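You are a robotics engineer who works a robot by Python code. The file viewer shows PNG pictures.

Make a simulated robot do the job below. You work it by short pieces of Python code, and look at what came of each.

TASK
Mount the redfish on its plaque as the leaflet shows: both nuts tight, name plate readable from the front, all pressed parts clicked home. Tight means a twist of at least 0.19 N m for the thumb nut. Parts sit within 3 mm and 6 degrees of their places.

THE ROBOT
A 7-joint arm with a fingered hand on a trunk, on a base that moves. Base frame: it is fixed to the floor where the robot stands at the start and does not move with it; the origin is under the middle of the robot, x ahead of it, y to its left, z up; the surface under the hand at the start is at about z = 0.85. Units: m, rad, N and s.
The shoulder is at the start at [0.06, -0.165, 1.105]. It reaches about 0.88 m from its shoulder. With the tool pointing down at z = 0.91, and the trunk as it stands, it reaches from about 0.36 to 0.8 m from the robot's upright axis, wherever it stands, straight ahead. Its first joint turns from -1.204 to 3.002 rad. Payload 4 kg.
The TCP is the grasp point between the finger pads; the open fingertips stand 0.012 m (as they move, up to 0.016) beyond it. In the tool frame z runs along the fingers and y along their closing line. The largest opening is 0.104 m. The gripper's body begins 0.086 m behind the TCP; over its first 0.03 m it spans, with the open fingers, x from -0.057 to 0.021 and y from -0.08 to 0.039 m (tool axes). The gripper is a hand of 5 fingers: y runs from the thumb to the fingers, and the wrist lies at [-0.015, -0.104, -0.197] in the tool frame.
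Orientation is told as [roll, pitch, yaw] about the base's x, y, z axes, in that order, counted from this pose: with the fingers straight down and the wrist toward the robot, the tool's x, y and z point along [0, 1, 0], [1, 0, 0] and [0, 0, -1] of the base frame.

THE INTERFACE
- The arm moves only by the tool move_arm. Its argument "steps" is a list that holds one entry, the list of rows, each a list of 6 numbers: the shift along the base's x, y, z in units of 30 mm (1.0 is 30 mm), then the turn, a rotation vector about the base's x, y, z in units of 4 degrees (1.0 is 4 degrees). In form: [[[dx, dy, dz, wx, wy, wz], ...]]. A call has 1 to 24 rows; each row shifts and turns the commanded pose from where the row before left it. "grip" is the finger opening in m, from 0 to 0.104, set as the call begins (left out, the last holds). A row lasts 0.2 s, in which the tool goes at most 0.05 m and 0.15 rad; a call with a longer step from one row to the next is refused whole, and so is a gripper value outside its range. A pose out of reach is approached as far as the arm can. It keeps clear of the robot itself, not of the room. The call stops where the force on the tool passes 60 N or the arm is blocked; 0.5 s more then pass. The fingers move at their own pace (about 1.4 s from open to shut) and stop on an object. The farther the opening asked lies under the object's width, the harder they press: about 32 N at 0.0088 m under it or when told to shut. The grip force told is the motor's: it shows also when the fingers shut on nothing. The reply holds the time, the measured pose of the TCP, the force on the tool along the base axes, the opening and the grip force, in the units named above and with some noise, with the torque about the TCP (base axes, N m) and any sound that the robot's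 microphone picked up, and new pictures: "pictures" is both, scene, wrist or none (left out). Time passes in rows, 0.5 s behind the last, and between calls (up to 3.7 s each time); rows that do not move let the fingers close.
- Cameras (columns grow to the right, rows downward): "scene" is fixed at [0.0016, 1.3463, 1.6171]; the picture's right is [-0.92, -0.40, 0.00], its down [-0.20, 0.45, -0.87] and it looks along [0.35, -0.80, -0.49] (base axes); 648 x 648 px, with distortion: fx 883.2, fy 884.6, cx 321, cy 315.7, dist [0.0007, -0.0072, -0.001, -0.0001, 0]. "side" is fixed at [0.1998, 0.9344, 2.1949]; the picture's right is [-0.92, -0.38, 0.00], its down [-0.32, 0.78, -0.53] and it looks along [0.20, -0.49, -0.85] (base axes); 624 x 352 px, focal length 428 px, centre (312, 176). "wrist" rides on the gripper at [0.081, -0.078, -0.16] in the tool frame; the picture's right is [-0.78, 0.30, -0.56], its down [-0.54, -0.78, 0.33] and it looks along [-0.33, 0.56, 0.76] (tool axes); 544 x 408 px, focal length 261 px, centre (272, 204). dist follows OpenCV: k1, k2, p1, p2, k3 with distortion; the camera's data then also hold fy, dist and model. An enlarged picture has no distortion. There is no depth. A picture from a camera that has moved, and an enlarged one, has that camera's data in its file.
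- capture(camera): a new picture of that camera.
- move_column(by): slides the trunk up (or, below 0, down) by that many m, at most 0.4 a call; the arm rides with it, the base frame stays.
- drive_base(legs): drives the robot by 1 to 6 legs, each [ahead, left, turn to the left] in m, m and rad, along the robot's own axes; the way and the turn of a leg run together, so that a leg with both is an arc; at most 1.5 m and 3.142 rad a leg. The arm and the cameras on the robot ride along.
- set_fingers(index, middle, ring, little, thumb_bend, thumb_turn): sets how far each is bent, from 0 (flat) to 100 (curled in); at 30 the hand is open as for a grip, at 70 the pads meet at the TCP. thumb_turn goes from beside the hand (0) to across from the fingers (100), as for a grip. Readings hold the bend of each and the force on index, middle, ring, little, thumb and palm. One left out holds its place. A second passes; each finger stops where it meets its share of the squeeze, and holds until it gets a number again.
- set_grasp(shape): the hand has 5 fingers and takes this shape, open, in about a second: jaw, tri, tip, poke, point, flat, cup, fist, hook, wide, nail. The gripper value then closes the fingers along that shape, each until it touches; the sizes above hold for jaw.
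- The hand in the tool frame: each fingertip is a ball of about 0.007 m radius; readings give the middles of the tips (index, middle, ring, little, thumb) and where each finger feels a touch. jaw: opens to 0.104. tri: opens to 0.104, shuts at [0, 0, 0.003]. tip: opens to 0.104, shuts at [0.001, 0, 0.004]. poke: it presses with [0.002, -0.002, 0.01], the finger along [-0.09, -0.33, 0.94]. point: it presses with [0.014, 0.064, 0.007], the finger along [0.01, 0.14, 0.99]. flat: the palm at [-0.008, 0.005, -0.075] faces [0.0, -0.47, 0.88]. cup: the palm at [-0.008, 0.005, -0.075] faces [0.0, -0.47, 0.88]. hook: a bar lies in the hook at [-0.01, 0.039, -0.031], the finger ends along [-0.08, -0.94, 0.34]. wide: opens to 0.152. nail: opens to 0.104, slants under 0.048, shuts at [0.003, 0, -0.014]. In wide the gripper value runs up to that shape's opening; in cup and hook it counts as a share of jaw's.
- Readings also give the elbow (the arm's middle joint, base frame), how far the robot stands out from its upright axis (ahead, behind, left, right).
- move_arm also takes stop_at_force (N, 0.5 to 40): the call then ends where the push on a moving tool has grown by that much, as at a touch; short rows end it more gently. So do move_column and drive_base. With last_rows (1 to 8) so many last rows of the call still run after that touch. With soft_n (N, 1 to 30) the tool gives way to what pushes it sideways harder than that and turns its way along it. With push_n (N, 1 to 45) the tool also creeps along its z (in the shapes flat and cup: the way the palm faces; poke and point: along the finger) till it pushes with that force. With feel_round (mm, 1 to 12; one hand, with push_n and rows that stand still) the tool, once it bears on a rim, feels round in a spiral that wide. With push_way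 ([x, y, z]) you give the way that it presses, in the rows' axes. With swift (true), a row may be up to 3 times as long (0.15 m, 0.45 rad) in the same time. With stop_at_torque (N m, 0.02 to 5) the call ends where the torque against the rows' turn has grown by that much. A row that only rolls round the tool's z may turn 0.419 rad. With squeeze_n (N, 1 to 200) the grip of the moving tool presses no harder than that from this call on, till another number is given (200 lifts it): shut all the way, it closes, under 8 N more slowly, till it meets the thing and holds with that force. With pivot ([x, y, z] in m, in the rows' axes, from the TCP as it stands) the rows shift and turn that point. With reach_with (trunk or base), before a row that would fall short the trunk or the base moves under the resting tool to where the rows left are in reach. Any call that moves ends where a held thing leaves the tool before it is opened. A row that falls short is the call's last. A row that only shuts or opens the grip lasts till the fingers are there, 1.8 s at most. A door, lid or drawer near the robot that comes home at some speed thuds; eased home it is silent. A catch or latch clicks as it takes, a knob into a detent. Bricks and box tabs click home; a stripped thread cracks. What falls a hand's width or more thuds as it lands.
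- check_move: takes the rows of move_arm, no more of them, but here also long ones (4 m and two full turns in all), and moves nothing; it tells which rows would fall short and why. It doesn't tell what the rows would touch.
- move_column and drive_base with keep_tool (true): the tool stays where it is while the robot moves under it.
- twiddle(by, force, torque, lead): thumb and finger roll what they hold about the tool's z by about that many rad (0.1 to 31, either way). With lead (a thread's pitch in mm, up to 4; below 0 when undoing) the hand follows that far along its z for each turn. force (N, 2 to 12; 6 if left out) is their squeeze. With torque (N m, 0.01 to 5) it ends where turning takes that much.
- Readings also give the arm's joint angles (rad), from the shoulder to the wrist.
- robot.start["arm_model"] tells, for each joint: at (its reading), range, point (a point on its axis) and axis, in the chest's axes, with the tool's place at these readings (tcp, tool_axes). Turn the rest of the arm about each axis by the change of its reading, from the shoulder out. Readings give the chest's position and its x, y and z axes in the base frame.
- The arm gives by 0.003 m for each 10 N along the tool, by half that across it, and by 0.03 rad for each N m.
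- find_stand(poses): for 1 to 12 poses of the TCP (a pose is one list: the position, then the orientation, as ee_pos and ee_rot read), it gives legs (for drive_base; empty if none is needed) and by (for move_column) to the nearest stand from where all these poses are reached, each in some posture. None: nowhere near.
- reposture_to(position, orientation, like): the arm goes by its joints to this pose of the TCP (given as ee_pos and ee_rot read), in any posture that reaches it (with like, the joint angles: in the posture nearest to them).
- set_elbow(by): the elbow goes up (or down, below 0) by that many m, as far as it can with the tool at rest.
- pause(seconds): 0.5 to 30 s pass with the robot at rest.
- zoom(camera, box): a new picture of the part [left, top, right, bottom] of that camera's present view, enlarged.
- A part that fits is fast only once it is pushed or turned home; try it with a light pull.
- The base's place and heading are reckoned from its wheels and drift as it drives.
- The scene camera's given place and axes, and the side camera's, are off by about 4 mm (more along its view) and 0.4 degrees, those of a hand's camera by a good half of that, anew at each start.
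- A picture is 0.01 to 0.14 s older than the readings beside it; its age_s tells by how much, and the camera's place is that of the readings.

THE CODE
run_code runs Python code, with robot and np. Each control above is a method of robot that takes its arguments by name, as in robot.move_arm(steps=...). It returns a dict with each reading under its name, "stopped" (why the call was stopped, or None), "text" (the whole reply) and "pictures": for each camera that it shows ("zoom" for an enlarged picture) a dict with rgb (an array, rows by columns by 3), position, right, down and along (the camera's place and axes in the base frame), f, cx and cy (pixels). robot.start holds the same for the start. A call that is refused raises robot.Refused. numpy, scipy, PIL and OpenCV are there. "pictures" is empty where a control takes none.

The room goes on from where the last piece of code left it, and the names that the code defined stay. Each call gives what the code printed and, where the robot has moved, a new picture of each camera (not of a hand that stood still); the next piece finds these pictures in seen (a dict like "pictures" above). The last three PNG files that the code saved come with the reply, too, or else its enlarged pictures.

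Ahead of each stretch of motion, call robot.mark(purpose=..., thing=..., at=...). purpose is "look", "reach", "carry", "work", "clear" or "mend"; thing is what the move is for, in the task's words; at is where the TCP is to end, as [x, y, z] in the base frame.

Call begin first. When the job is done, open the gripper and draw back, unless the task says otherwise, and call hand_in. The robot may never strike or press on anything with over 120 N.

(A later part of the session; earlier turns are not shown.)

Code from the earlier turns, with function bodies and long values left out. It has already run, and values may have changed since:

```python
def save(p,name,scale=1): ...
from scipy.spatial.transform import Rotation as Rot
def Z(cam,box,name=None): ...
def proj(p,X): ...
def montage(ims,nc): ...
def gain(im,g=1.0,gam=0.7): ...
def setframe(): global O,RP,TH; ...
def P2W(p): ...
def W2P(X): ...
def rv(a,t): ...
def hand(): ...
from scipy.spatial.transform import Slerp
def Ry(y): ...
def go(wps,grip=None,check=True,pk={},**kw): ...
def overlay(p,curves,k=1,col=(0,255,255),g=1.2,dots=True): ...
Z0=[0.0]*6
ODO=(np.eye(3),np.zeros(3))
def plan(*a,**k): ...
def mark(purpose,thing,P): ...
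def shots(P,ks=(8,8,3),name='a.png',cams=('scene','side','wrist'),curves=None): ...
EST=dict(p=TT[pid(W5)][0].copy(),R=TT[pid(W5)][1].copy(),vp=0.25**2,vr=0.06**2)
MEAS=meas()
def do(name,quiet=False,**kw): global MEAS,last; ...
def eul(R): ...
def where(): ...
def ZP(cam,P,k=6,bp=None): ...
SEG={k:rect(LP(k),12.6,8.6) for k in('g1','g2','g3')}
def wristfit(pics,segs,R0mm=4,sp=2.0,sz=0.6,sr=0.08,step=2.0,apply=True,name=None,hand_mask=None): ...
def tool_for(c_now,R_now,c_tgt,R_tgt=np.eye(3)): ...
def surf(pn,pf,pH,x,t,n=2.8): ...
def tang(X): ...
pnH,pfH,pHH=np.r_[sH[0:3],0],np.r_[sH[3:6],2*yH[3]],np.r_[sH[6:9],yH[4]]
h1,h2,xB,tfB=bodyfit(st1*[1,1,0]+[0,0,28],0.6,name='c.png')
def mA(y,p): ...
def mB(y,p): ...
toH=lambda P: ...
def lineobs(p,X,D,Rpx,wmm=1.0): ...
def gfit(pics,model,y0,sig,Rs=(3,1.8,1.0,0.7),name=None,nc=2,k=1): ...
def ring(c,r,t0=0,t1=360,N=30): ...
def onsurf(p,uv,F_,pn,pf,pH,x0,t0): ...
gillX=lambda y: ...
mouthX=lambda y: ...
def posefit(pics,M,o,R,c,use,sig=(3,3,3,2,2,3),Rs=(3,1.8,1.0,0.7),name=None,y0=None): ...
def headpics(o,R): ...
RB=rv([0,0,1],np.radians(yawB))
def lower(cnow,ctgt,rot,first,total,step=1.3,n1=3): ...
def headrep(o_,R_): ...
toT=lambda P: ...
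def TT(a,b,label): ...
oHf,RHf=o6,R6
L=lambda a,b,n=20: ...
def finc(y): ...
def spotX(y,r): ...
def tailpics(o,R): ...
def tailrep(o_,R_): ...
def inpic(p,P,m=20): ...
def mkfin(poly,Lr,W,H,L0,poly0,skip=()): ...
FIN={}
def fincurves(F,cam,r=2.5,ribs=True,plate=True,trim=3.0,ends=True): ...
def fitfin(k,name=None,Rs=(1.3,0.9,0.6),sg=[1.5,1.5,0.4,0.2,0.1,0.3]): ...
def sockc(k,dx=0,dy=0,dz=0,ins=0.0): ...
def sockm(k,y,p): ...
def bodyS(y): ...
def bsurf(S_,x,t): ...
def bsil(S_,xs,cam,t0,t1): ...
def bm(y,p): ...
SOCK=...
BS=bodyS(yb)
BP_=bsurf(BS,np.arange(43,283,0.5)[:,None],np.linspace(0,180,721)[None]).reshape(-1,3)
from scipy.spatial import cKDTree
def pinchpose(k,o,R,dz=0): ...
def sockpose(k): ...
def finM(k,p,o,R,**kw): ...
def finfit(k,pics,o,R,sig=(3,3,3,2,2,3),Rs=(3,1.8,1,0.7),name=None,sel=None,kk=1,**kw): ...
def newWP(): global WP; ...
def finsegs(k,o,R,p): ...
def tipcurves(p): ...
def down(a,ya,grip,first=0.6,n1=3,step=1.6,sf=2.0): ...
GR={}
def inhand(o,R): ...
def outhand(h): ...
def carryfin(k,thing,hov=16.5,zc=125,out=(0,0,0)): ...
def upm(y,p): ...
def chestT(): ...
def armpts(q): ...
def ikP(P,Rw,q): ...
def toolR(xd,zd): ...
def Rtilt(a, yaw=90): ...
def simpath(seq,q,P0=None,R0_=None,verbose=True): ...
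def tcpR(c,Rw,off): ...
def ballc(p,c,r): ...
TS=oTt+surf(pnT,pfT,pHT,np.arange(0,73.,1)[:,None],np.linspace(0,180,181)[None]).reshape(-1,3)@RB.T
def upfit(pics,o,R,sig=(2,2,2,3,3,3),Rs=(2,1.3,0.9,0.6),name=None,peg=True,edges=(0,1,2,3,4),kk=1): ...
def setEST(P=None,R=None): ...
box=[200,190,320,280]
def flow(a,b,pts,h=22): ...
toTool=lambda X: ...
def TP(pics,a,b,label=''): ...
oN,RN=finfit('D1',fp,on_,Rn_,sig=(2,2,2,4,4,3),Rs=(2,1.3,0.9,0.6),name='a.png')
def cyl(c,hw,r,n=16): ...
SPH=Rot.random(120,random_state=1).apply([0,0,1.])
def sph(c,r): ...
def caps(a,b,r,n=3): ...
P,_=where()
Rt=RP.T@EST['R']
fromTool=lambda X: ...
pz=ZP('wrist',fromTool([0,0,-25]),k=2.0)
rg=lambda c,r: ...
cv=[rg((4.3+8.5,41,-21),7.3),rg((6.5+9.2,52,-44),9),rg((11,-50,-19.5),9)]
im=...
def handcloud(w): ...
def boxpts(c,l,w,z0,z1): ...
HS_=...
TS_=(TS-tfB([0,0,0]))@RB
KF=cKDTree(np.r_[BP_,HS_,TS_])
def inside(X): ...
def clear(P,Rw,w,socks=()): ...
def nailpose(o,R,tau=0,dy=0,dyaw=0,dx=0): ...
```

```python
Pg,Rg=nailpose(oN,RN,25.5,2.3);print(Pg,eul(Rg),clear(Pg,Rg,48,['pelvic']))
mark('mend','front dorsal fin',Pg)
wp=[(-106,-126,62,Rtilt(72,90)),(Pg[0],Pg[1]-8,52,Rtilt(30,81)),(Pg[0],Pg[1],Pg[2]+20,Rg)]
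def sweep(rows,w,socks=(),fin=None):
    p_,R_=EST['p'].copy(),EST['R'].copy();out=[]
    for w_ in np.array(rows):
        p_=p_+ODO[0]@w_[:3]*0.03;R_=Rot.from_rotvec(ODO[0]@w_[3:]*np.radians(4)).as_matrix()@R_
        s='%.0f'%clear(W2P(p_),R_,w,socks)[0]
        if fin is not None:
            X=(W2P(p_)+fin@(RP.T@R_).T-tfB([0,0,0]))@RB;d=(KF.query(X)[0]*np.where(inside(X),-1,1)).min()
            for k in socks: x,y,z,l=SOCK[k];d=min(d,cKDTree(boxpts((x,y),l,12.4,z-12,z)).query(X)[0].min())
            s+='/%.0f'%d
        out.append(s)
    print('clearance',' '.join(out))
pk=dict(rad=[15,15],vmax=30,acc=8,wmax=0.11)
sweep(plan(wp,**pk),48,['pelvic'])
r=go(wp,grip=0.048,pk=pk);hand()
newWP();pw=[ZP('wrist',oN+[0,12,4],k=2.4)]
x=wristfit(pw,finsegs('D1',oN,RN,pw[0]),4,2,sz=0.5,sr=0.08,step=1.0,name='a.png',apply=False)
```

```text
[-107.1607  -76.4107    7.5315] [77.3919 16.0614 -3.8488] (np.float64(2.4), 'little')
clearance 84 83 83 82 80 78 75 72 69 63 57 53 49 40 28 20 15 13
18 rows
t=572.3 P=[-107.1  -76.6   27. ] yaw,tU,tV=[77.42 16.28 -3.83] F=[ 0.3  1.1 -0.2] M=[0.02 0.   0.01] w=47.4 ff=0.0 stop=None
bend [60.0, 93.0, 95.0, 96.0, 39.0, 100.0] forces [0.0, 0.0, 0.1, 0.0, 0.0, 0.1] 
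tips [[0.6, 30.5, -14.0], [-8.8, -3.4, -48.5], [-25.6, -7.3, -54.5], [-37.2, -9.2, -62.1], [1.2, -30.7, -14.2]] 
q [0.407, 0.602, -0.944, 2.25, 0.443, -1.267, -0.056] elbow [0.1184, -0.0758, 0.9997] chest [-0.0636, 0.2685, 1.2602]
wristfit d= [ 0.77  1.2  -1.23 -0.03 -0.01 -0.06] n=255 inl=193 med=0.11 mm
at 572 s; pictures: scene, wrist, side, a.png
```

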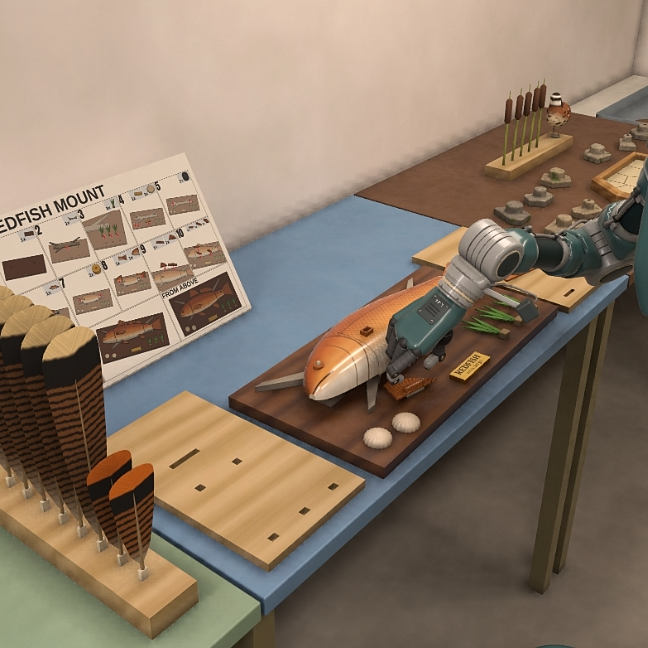

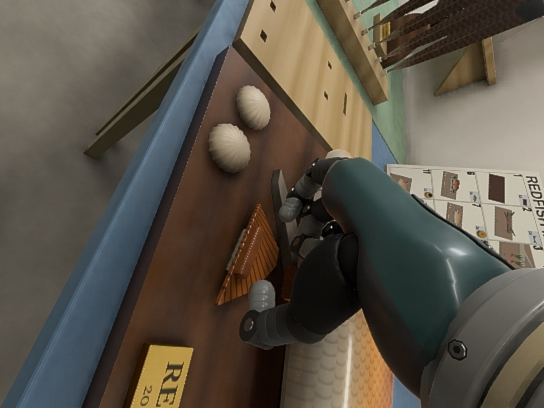

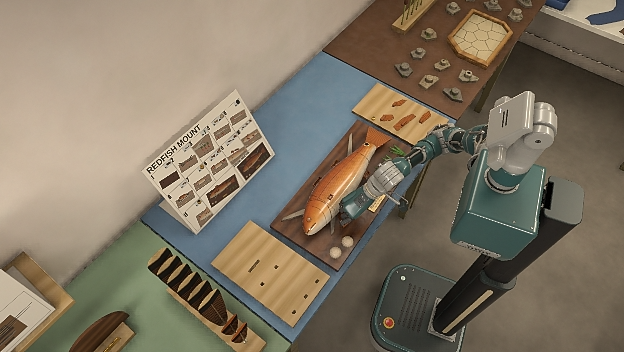

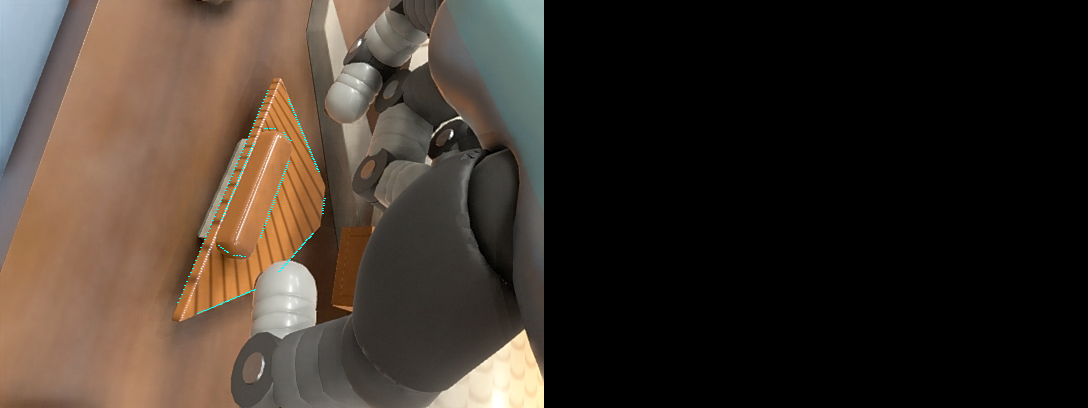

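```python
pw=[pw[0],ZP('wrist',[-200,-120,0],k=2.2),ZP('wrist',[-60,-135,0],k=2.2)]
pl=SEG['plaque'];segs=finsegs('D1',oN,RN,pw[0])+[(pl[1][0],pl[1][0]*0.45+0.55*pl[1][1]),(pl[0][1],pl[0][1]*0.6+0.4*pl[0][0])]
x=wristfit(pw,segs,3,2,sz=0.8,sr=0.1,step=1.0,name='a.png',apply=False)
x=wristfit(pw[:1],finsegs('D1',oN,RN,pw[0]),3,2,sz=0.1,sr=0.08,step=1.0,apply=False)
```

```text
wristfit d= [ 0.66  1.35 -1.32  0.01  0.02 -0.04] n=645 inl=514 med=0.08 mm
wristfit d= [ 0.63  0.38 -0.01 -0.03  0.   -0.01] n=255 inl=188 med=0.09 mm
at 572 s; pictures: a.png
```

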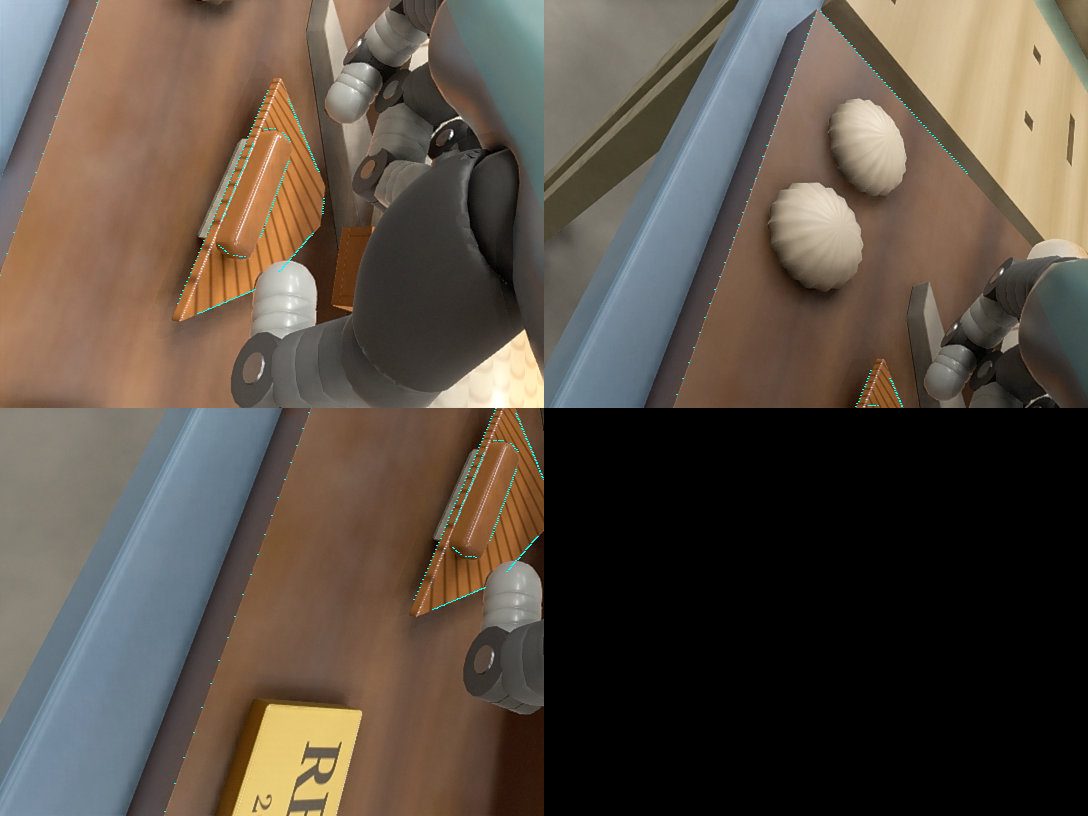

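```python
ODO_G=(ODO[0].copy(),ODO[1].copy());BIAS=[]
def localodo():
    """make the reckoned pose agree with the seen one here"""
    global ODO
    ODO=(ODO[0],EST['p']-ODO[0]@MEAS[0]);b=RP.T@(ODO[1]-ODO_G[1])*1000;BIAS.append((W2P(EST['p']),eul(EST['R'])[0],b));print('local bias',b.round(1))
x=wristfit(pw[:1],finsegs('D1',oN,RN,pw[0]),3,2,sz=0.25,sr=0.08,step=1.0);localodo()
r=down(Pg+[0,0,-2.0],Rg,0.048,first=0.62,n1=4,step=1.2,sf=2.0);hand()
newWP();pw=[ZP('wrist',oN+[0,12,4],k=2.4)]
ow,Rw=finfit('D1',pw,oN,RN,sig=(1.5,1.5,.4,8,1,2),Rs=(4,2.5,1.5,1,0.7),name='b.png',kk=1.5);print(inhand(ow,Rw)[0])
ps=shots(oN+[0,0,8],ks=(10,12,3.2))
```

```text
wristfit d= [ 0.62  0.43 -0.07 -0.03  0.   -0.01] n=256 inl=187 med=0.10 mm
tool [-106.44  -76.12   26.94] [77.41 16.25 -3.83]
local bias [0.5 0.6 0.7]
t=575.2 P=[-108.1  -76.5    8. ] yaw,tU,tV=[77.46 16.02 -4.09] F=[0.7 0.2 2.2] M=[-0.    0.02 -0.04] w=47.9 ff=0.1 stop=stopped in row 11: the force on the tool changed by as much as was asked; the commanded pose now lies on the row's line, as far along as the tool got
   > touch: [[0.0044, 0.0282, -0.0056], -, -, -, [0.0071, -0.0276, -0.0068]]
   > stopped in row 11: the force on the tool changed by as much as was asked; the commanded pose now lies on the row's line, as far along as the tool got
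bend [60.0, 93.0, 95.0, 96.0, 38.0, 100.0] forces [1.1, 0.0, 0.0, 0.0, 0.3, 0.0] 
tips [[0.6, 30.5, -14.0], [-8.8, -3.4, -48.5], [-25.6, -7.3, -54.5], [-37.2, -9.2, -62.1], [1.8, -32.4, -14.0]] 
q [0.38, 0.595, -0.962, 2.208, 0.419, -1.222, -0.065] elbow [0.112, -0.0708, 0.9951] chest [-0.0637, 0.2686, 1.2602]
[-0.11  1.3   0.11  1.29 -1.42 -0.7 ] ['wrist 192/232 med 0.12']
 origin [-107.7   -81.14    7.26] rot(u,v,z) [ -7.56  -0.57 -12.9 ]
[ 4.5118 -1.372  -0.5625]
at 576 s; pictures: scene, wrist, side, b.png, a.png
```

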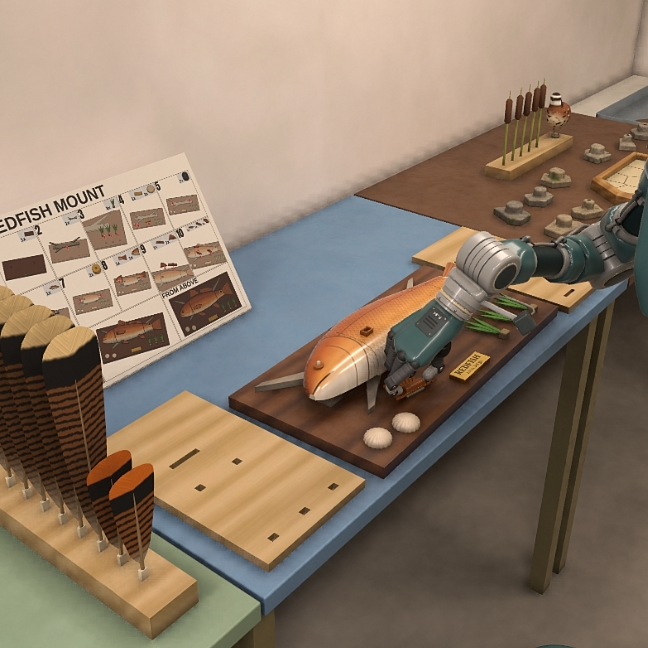

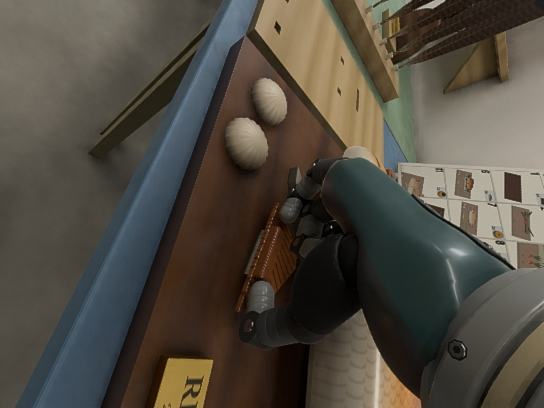

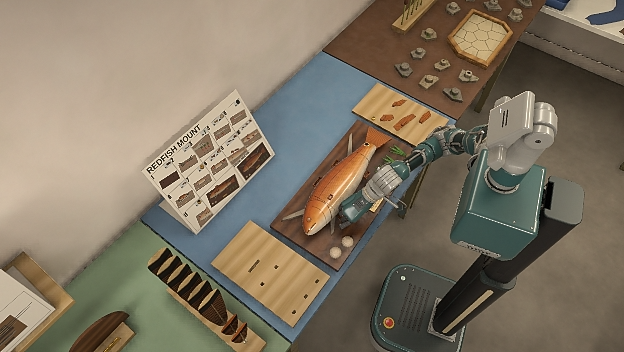

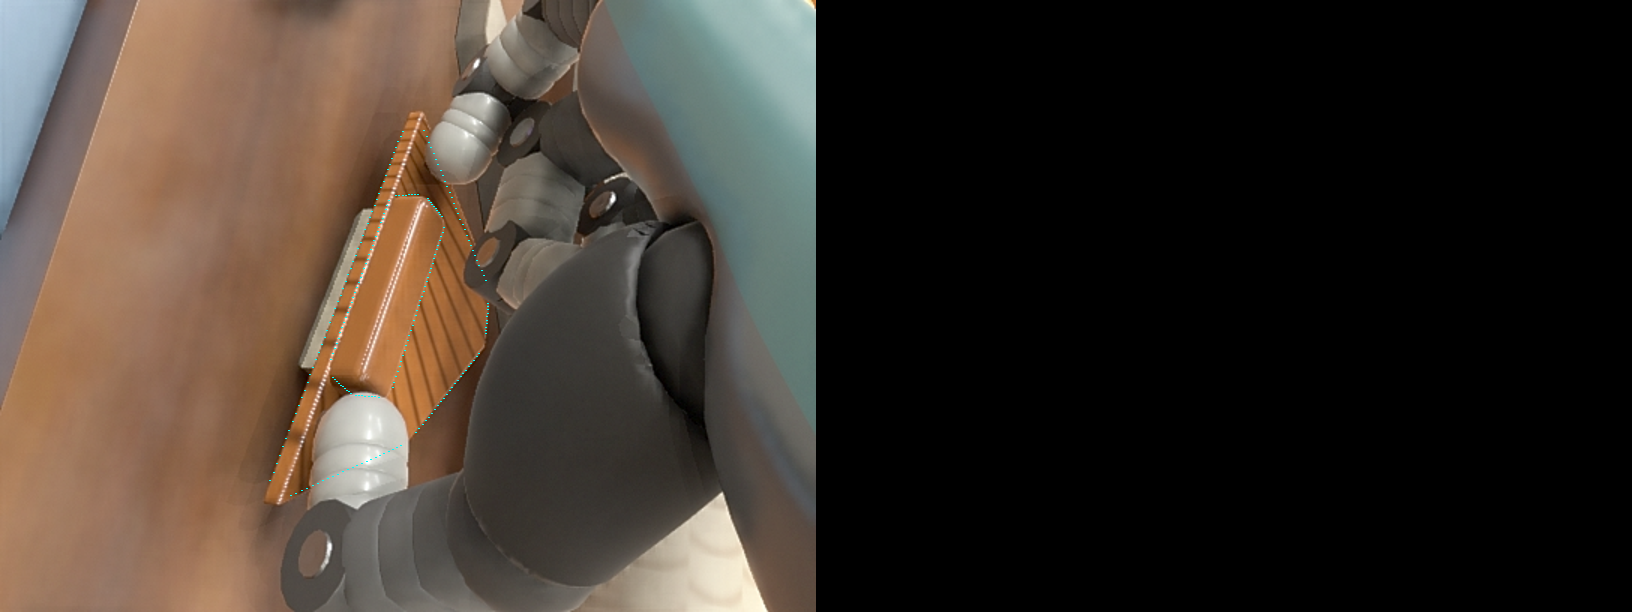

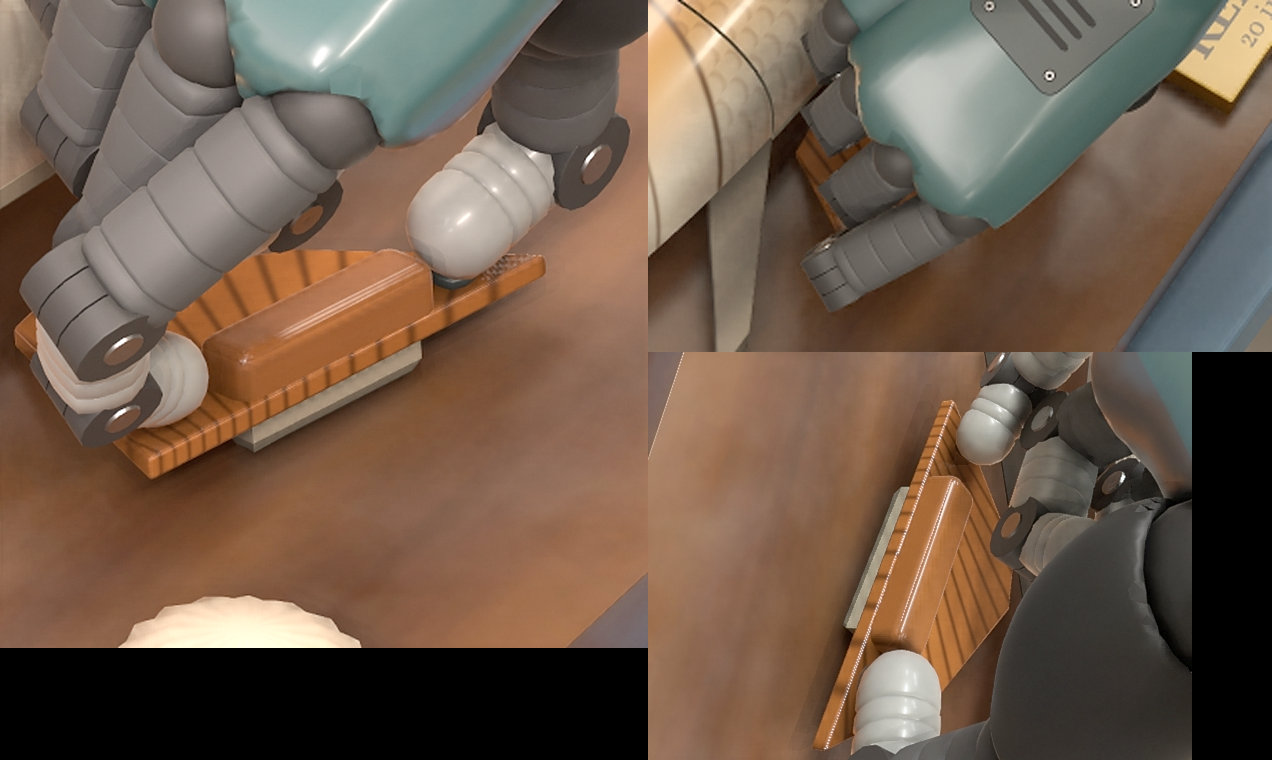

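```python
r=do('move_arm',steps=[[Z0,Z0,Z0]],grip=0.0,squeeze_n=7,push_n=2);hand()
newWP();pw=[ZP('wrist',oN+[0,12,4],k=2.4)];fs=[ZP('scene',oN+[0,10,4],k=10)]
ow,Rw=finfit('D1',pw,ow,Rw,sig=(1.5,1.5,.4,8,1.5,2),Rs=(4,2.5,1.5,1,0.7),name='b.png',kk=1.5);GR['D1']=inhand(ow,Rw);print(GR['D1'])
os_,Rs_=finfit('D1',fs,ow,Rw,sig=(1.5,1.5,.3,3,1.5,2),name='a.png',kk=1.3)
```

```text
t=577.8 P=[-107.9  -77.1    7.4] yaw,tU,tV=[77.46 16.04 -4.02] F=[ 0.3 -0.   1.1] M=[-0.    0.05  0.05] w=37.2 ff=7.8 stop=None
   > mean force: [-0.38, 0.33, 1.78]
   > touch: [[0.0021, 0.0208, -0.012], -, -, -, [0.0008, -0.0208, -0.0118]]
bend [67.0, 100.0, 100.0, 100.0, 45.0, 100.0] forces [8.2, 0.1, 0.0, 0.1, 7.3, 0.1] 
tips [[2.1, 25.7, -14.2], [-8.9, -1.7, -59.6], [-25.3, -6.2, -64.7], [-37.5, -5.5, -69.4], [2.3, -27.0, -14.7]] 
q [0.38, 0.597, -0.96, 2.208, 0.419, -1.218, -0.066] elbow [0.1104, -0.0732, 0.9923] chest [-0.0637, 0.2686, 1.2602]
[-1.83 -1.1  -0.11  4.07 -0.04  1.97] ['wrist 182/214 med 0.09']
 origin [-109.49  -81.68    7.1 ] rot(u,v,z) [ -3.5   -0.28 -10.95]
(array([ 4.6687,  0.639 , -1.0451]), array([[-0.0193, -0.9398, -0.3413],
       [-0.9998,  0.0193,  0.0033],
       [ 0.0035,  0.3413, -0.94  ]]))
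[-1.18 -0.49  0.01 -1.22 -0.8  -1.07] ['scene 168/203 med 0.10']
 origin [-110.57  -82.34    7.12] rot(u,v,z) [ -4.64  -1.17 -12.04]
at 578 s; pictures: scene, wrist, side, b.png, a.png
```

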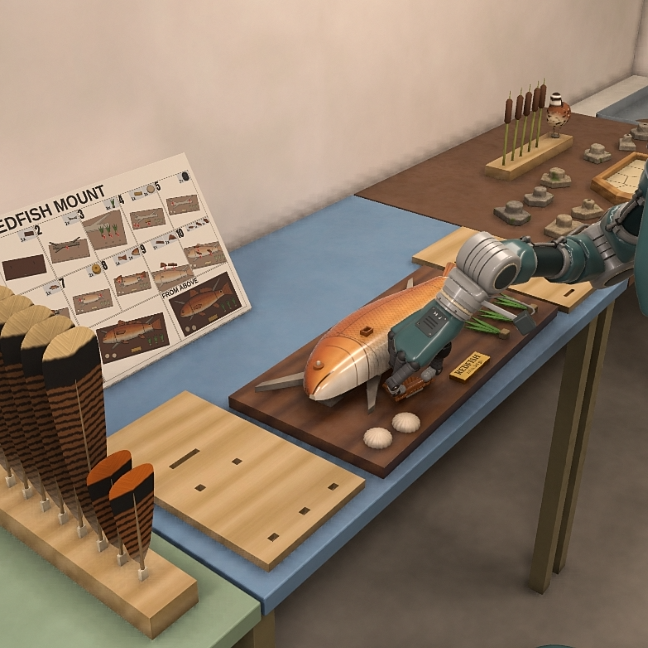

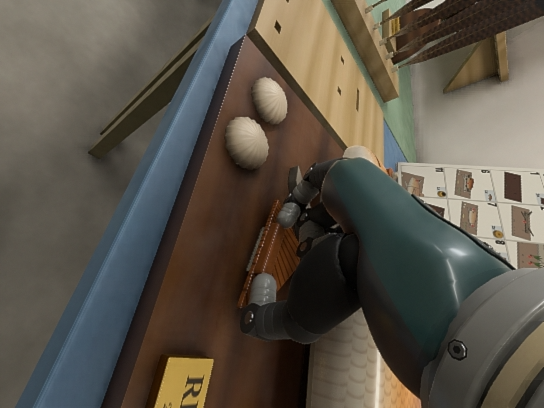

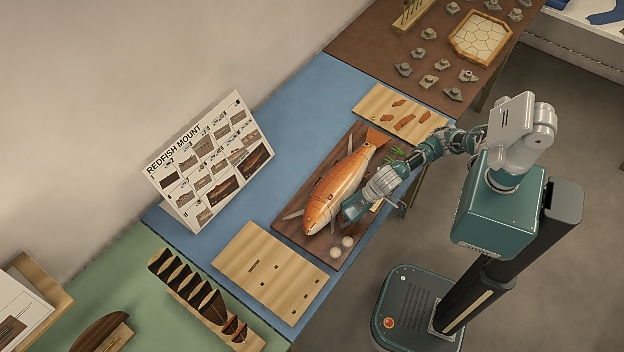

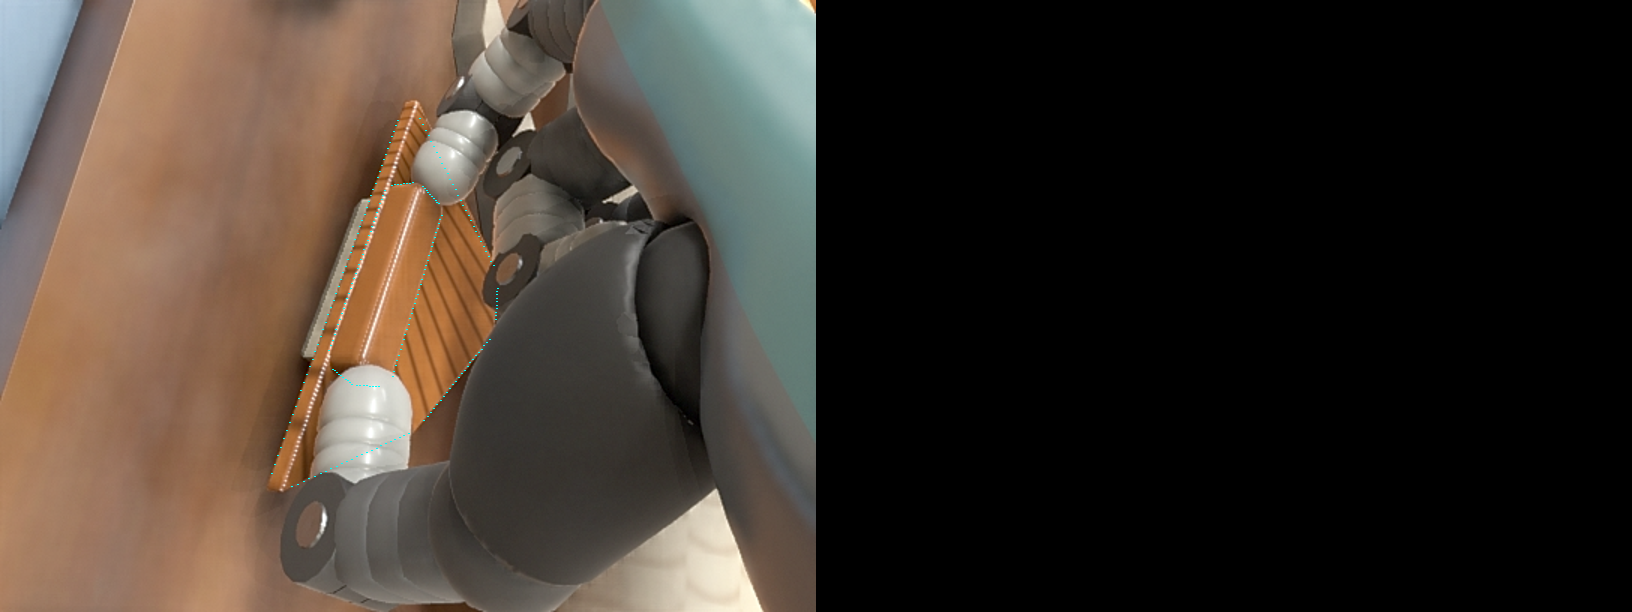

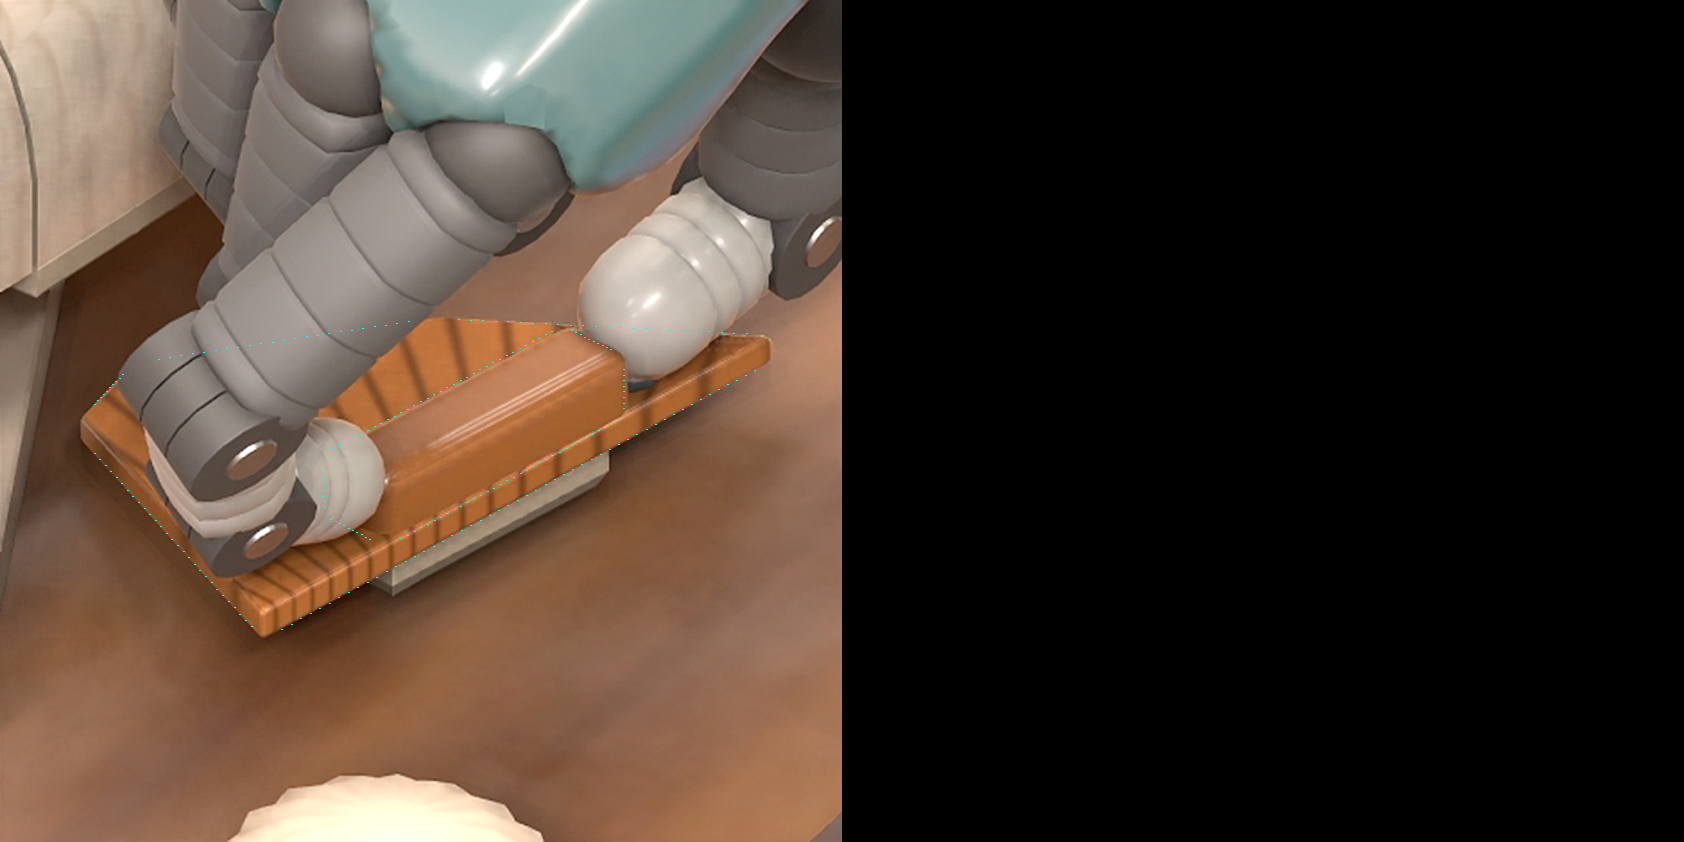

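```python
P,Rn=where()
o_,R_=outhand(GR['D1']);Ph,Rh=tool_for(o_,R_,*sockpose('D1'));print('at socket',clear(Ph,Rh,40),clear(Ph,Rh,47))
r=go([(P[0],P[1]-3,P[2]+6,Rn),(P[0],P[1]-26,P[2]+12,Rn)],pk=dict(rad=[4],vmax=7,acc=3,v0=1.5,vend=2));hand()
def holdcheck(k,name=None,sig=(1.5,1.5,.5,5,2,2)):
    newWP();o_,R_=outhand(GR[k]);pw=[ZP('wrist',o_+R_@np.array([0,8,4]),k=2.4)]
    ow,Rw=finfit(k,pw,o_,R_,sig=sig,Rs=(3,1.8,1,0.7),name=name,kk=1.5);h=inhand(ow,Rw)
    print(' in hand',h[0].round(2),'change',(h[0]-GR[k][0]).round(2),np.degrees(Rot.from_matrix(h[1]@GR[k][1].T).as_rotvec()).round(1));return h
h1_=holdcheck('D1','a.png')
```

```text
at socket (np.float64(0.7), 'thumb tip') (np.float64(0.9), 'thumb tip')
6 rows
t=579.6 P=[-108.2 -102.3   19.1] yaw,tU,tV=[77.45 16.   -4.08] F=[ 0.4 -0.2 -0.1] M=[-0.02  0.01  0.01] w=37.4 ff=3.1 stop=None
   > touch: [[0.0022, 0.0213, -0.013], -, -, -, [0.0009, -0.0214, -0.0134]]
bend [66.0, 98.0, 99.0, 100.0, 45.0, 100.0] forces [4.2, 0.0, 0.0, 0.1, 4.3, 0.1] 
tips [[1.3, 25.9, -13.3], [-8.7, -3.6, -55.5], [-24.9, -6.1, -62.8], [-36.3, -6.7, -67.1], [2.3, -27.0, -14.7]] 
q [0.354, 0.592, -0.977, 2.288, 0.37, -1.283, -0.024] elbow [0.1017, -0.0723, 0.9908] chest [-0.0636, 0.2686, 1.2602]
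[-0.19 -0.21  0.05 -1.77 -0.94 -0.92] ['wrist 198/219 med 0.10']
 origin [-109.9  -107.29   18.82] rot(u,v,z) [ -5.21  -1.42 -11.9 ]
 in hand [ 5.09  0.61 -1.24] change [ 0.42 -0.03 -0.2 ] [1.5 1.5 0.5]
at 580 s; pictures: scene, wrist, side, a.png
```

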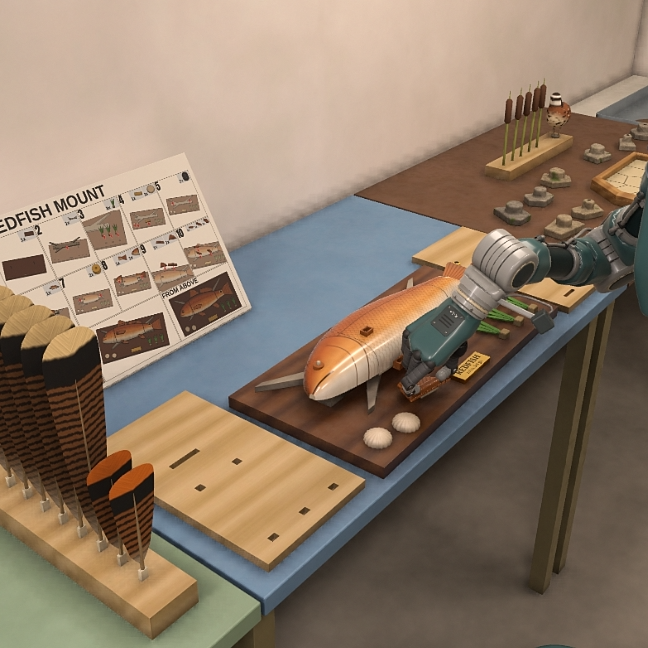

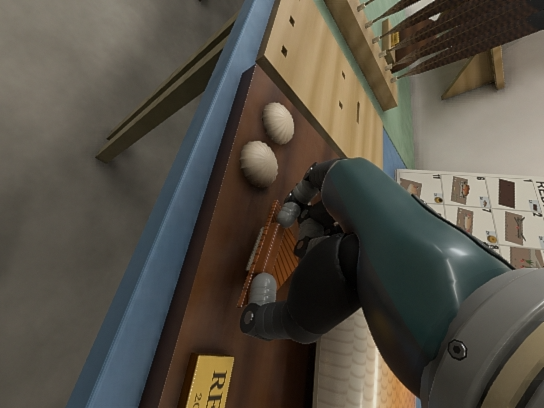

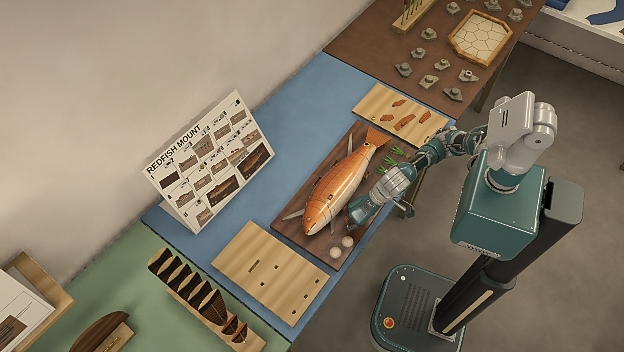

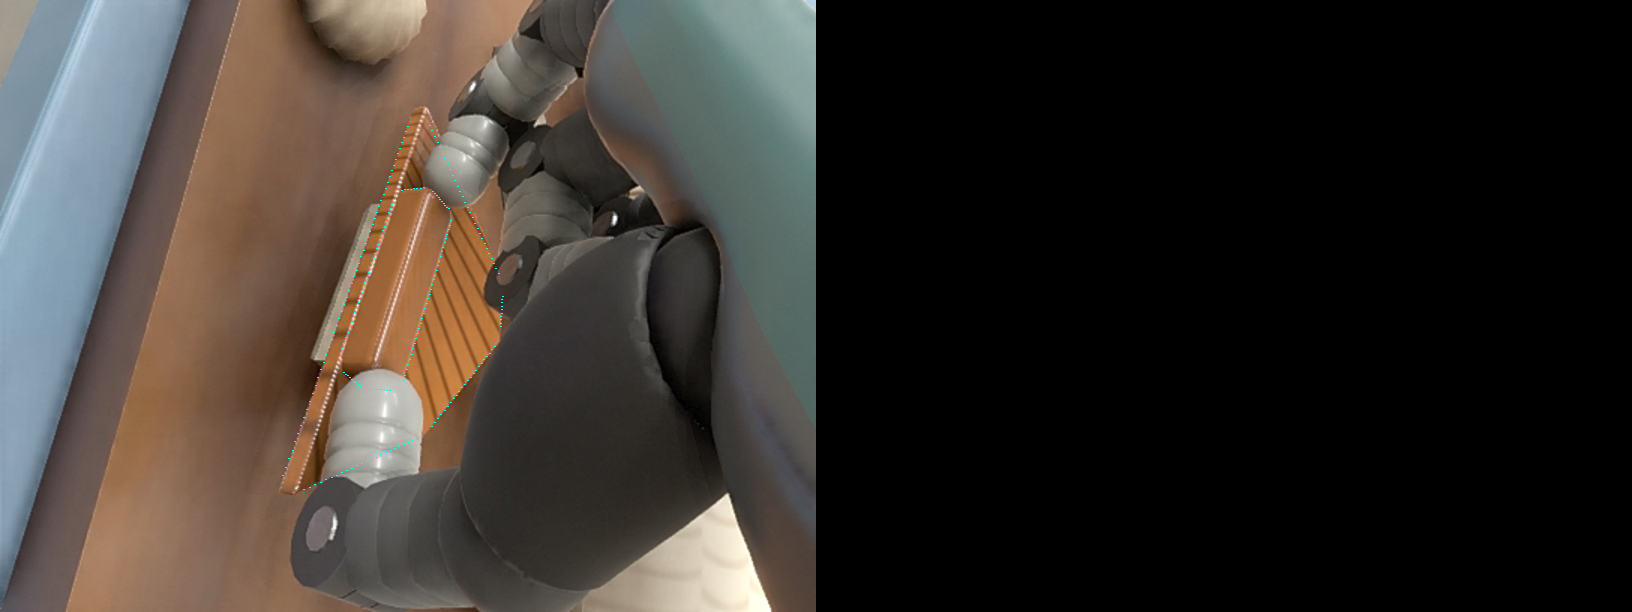

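```python
GR['D1']=h1_
w0=Z('wrist',box)['rgb']
r=do('move_arm',steps=[[Z0]*8]);hand()
w1=Z('wrist',box)['rgb']
save(montage([gain(w0,1.3,.75),gain(w1,1.3,.75)],2),'b.png')
h2_=holdcheck('D1')
print(flow(w0,w1,[(320,60),(225,330),(280,180),(400,330),(400,230),(380,110),(280,390)]).tolist())
```

```text
t=581.3 P=[-108.3 -102.    19. ] yaw,tU,tV=[77.45 15.99 -4.09] F=[ 0.3 -0.3 -0.8] M=[0.01 0.   0.  ] w=37.4 ff=3.3 stop=None
   > mean force: [0.08, -0.15, -0.15]
   > touch: [[0.0021, 0.0212, -0.0134], -, -, -, [0.0007, -0.0208, -0.0143]]
bend [66.0, 97.0, 99.0, 100.0, 45.0, 100.0] forces [3.3, 0.0, 0.1, 0.0, 3.3, 0.0] 
tips [[1.3, 25.9, -13.3], [-8.5, -3.7, -54.0], [-24.4, -5.7, -61.4], [-36.5, -6.6, -66.4], [0.6, -26.8, -14.3]] 
q [0.354, 0.592, -0.977, 2.288, 0.37, -1.283, -0.026] elbow [0.1017, -0.0723, 0.9908] chest [-0.0637, 0.2686, 1.2602]
[ 0.66 -0.2   0.36 -0.45  0.98  1.45] ['wrist 187/217 med 0.09']
 origin [-109.46 -107.28   19.07] rot(u,v,z) [ -5.75  -0.57 -10.4 ]
 in hand [ 5.12  0.02 -1.63] change [ 0.03 -0.59 -0.39] [-1.2  0.6 -1.2]
[[-1.190000057220459, 0.3799999952316284], [0.3700000047683716, 3.9100000858306885], [-0.3700000047683716, 1.350000023841858], [-4.980000019073486, -12.119999885559082], [-15.1899995803833, -27.0], [-0.6399999856948853, 0.3100000023841858], [1.5, 5.300000190734863]]
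at 581 s; pictures: scene, wrist, side, b.png
```

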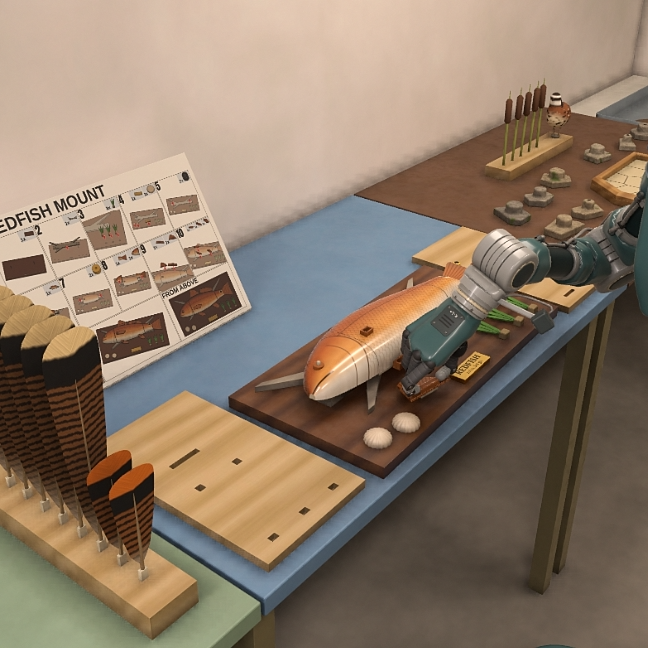

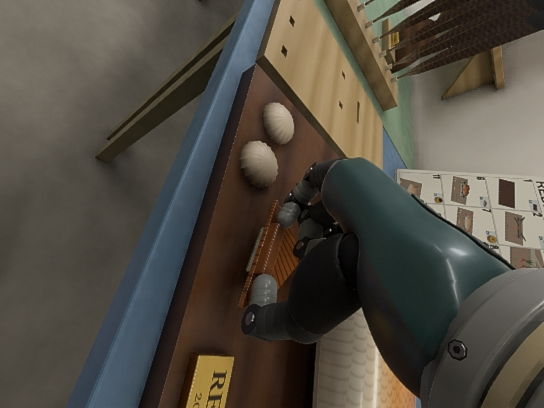

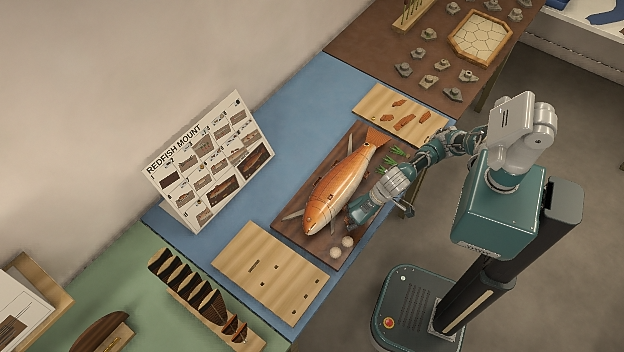

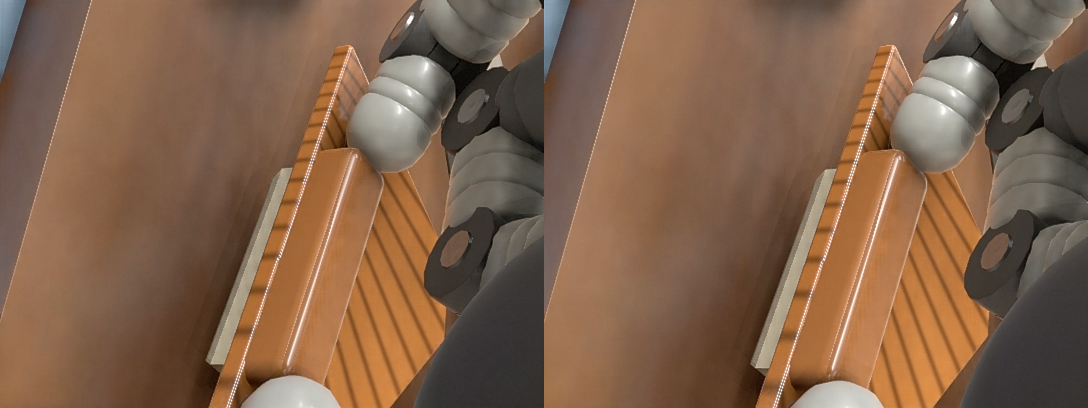

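```python
GR['D1']=(0.5*(h1_[0]+h2_[0]),Slerp([0,1],Rot.from_matrix([h1_[1]@h1_[1].T,h2_[1]@h1_[1].T]))(0.5).as_matrix()@h1_[1])
def fincloud(k):
    F=FIN[k];Pl=F['poly'];X=np.concatenate([L(np.r_[Pl[i],z],np.r_[Pl[(i+1)%5],z],12) for i in range(5) for z in(0,4)]+[L([-F['L']/2+2,y,-7],[F['L']/2-2,y,-7],8) for y in(-3,3)])
    return X@GR[k][1].T+GR[k][0]
def carryfin(k,thing,hov=15,zc=108,out=(0,0,0),lift=0,w=40,socks=('pect','pelvic','anal'),run=True,purpose='carry',pk=dict(vmax=32,acc=7,v0=2,vend=2)):
    o_,R_=outhand(GR[k]);os_,Rs_=sockpose(k);Ph,Rh=tool_for(o_,R_,os_+[0,0,hov],Rs_);print('hover',Ph.round(1),eul(Rh).round(2),'seated clearance',clear(Ph-[0,0,hov],Rh,w))
    P,Rn=where();wps=([(P[0],P[1],P[2]+lift,Rn)] if lift else [])+[(P[0],P[1],zc,Rn),(Ph[0]+out[0],Ph[1]+out[1],max(zc,Ph[2]+22),Rh),(Ph[0],Ph[1],Ph[2],Rh)]
    pk=dict(rad=([1] if lift else [])+[35,22],**pk);sweep(plan(wps,**pk),w,socks,fincloud(k))
    if run: mark(purpose,thing,Ph-[0,0,hov]);return go(wps,pk=pk)
r=carryfin('D1','front dorsal fin',out=(0,6,0),zc=110,run=False)
```

```text
hover [-65.8  94.   55.2] [89.76 21.82  0.95] seated clearance (np.float64(0.7), 'thumb tip')
clearance 32/12 39/12 48/15 64/32 75/41 61/30 44/23 32/19 34/21 40/27 46/34 42/31 27/19 16/10 10/6 7/4
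at 581 s; pictures: none, as the robot has not moved
```

```python
r=carryfin('D1','front dorsal fin',out=(0,6,0),zc=110);hand()
h3_=holdcheck('D1')
oe,Re=outhand(h3_);ps=shots(oe+[0,8,-3],ks=(9,12,2.4))
```

```text
hover [-65.8  94.   55.2] [89.76 21.82  0.95] seated clearance (np.float64(0.7), 'thumb tip')
clearance 32/12 39/12 48/15 64/32 75/41 61/30 44/23 32/19 34/21 40/27 46/34 42/31 27/19 16/10 10/6 7/4
16 rows
t=584.9 P=[-66.2  94.7  54.9] yaw,tU,tV=[89.45 21.82  0.96] F=[ 0.3  0.4 -0.4] M=[0.02 0.03 0.05] w=36.8 ff=7.1 stop=None
   > touch: [[0.0028, 0.0214, -0.0124], -, -, -, [0.0006, -0.021, -0.0118]]
bend [67.0, 100.0, 100.0, 100.0, 45.0, 100.0] forces [7.0, 0.0, 0.1, 0.0, 7.1, 0.0] 
tips [[1.5, 26.2, -13.9], [-8.4, -3.0, -58.2], [-24.9, -3.6, -65.3], [-37.4, -5.3, -70.3], [0.6, -26.8, -14.3]] 
q [0.628, 0.668, -0.759, 1.826, 1.0, -1.063, -0.7] elbow [0.164, -0.0947, 1.0446] chest [-0.0618, 0.2689, 1.2608]
[-0.46  1.85 -1.38 -1.27  0.55  2.11] ['wrist 181/205 med 0.12']
 origin [-67.06  91.07  52.93] rot(u,v,z) [-1.27  0.68  2.48]
 in hand [4.07 0.83 0.47] change [-1.03  0.52  1.91] [-1.3  1.3 -1.7]
at 585 s; pictures: scene, wrist, side, a.png
```

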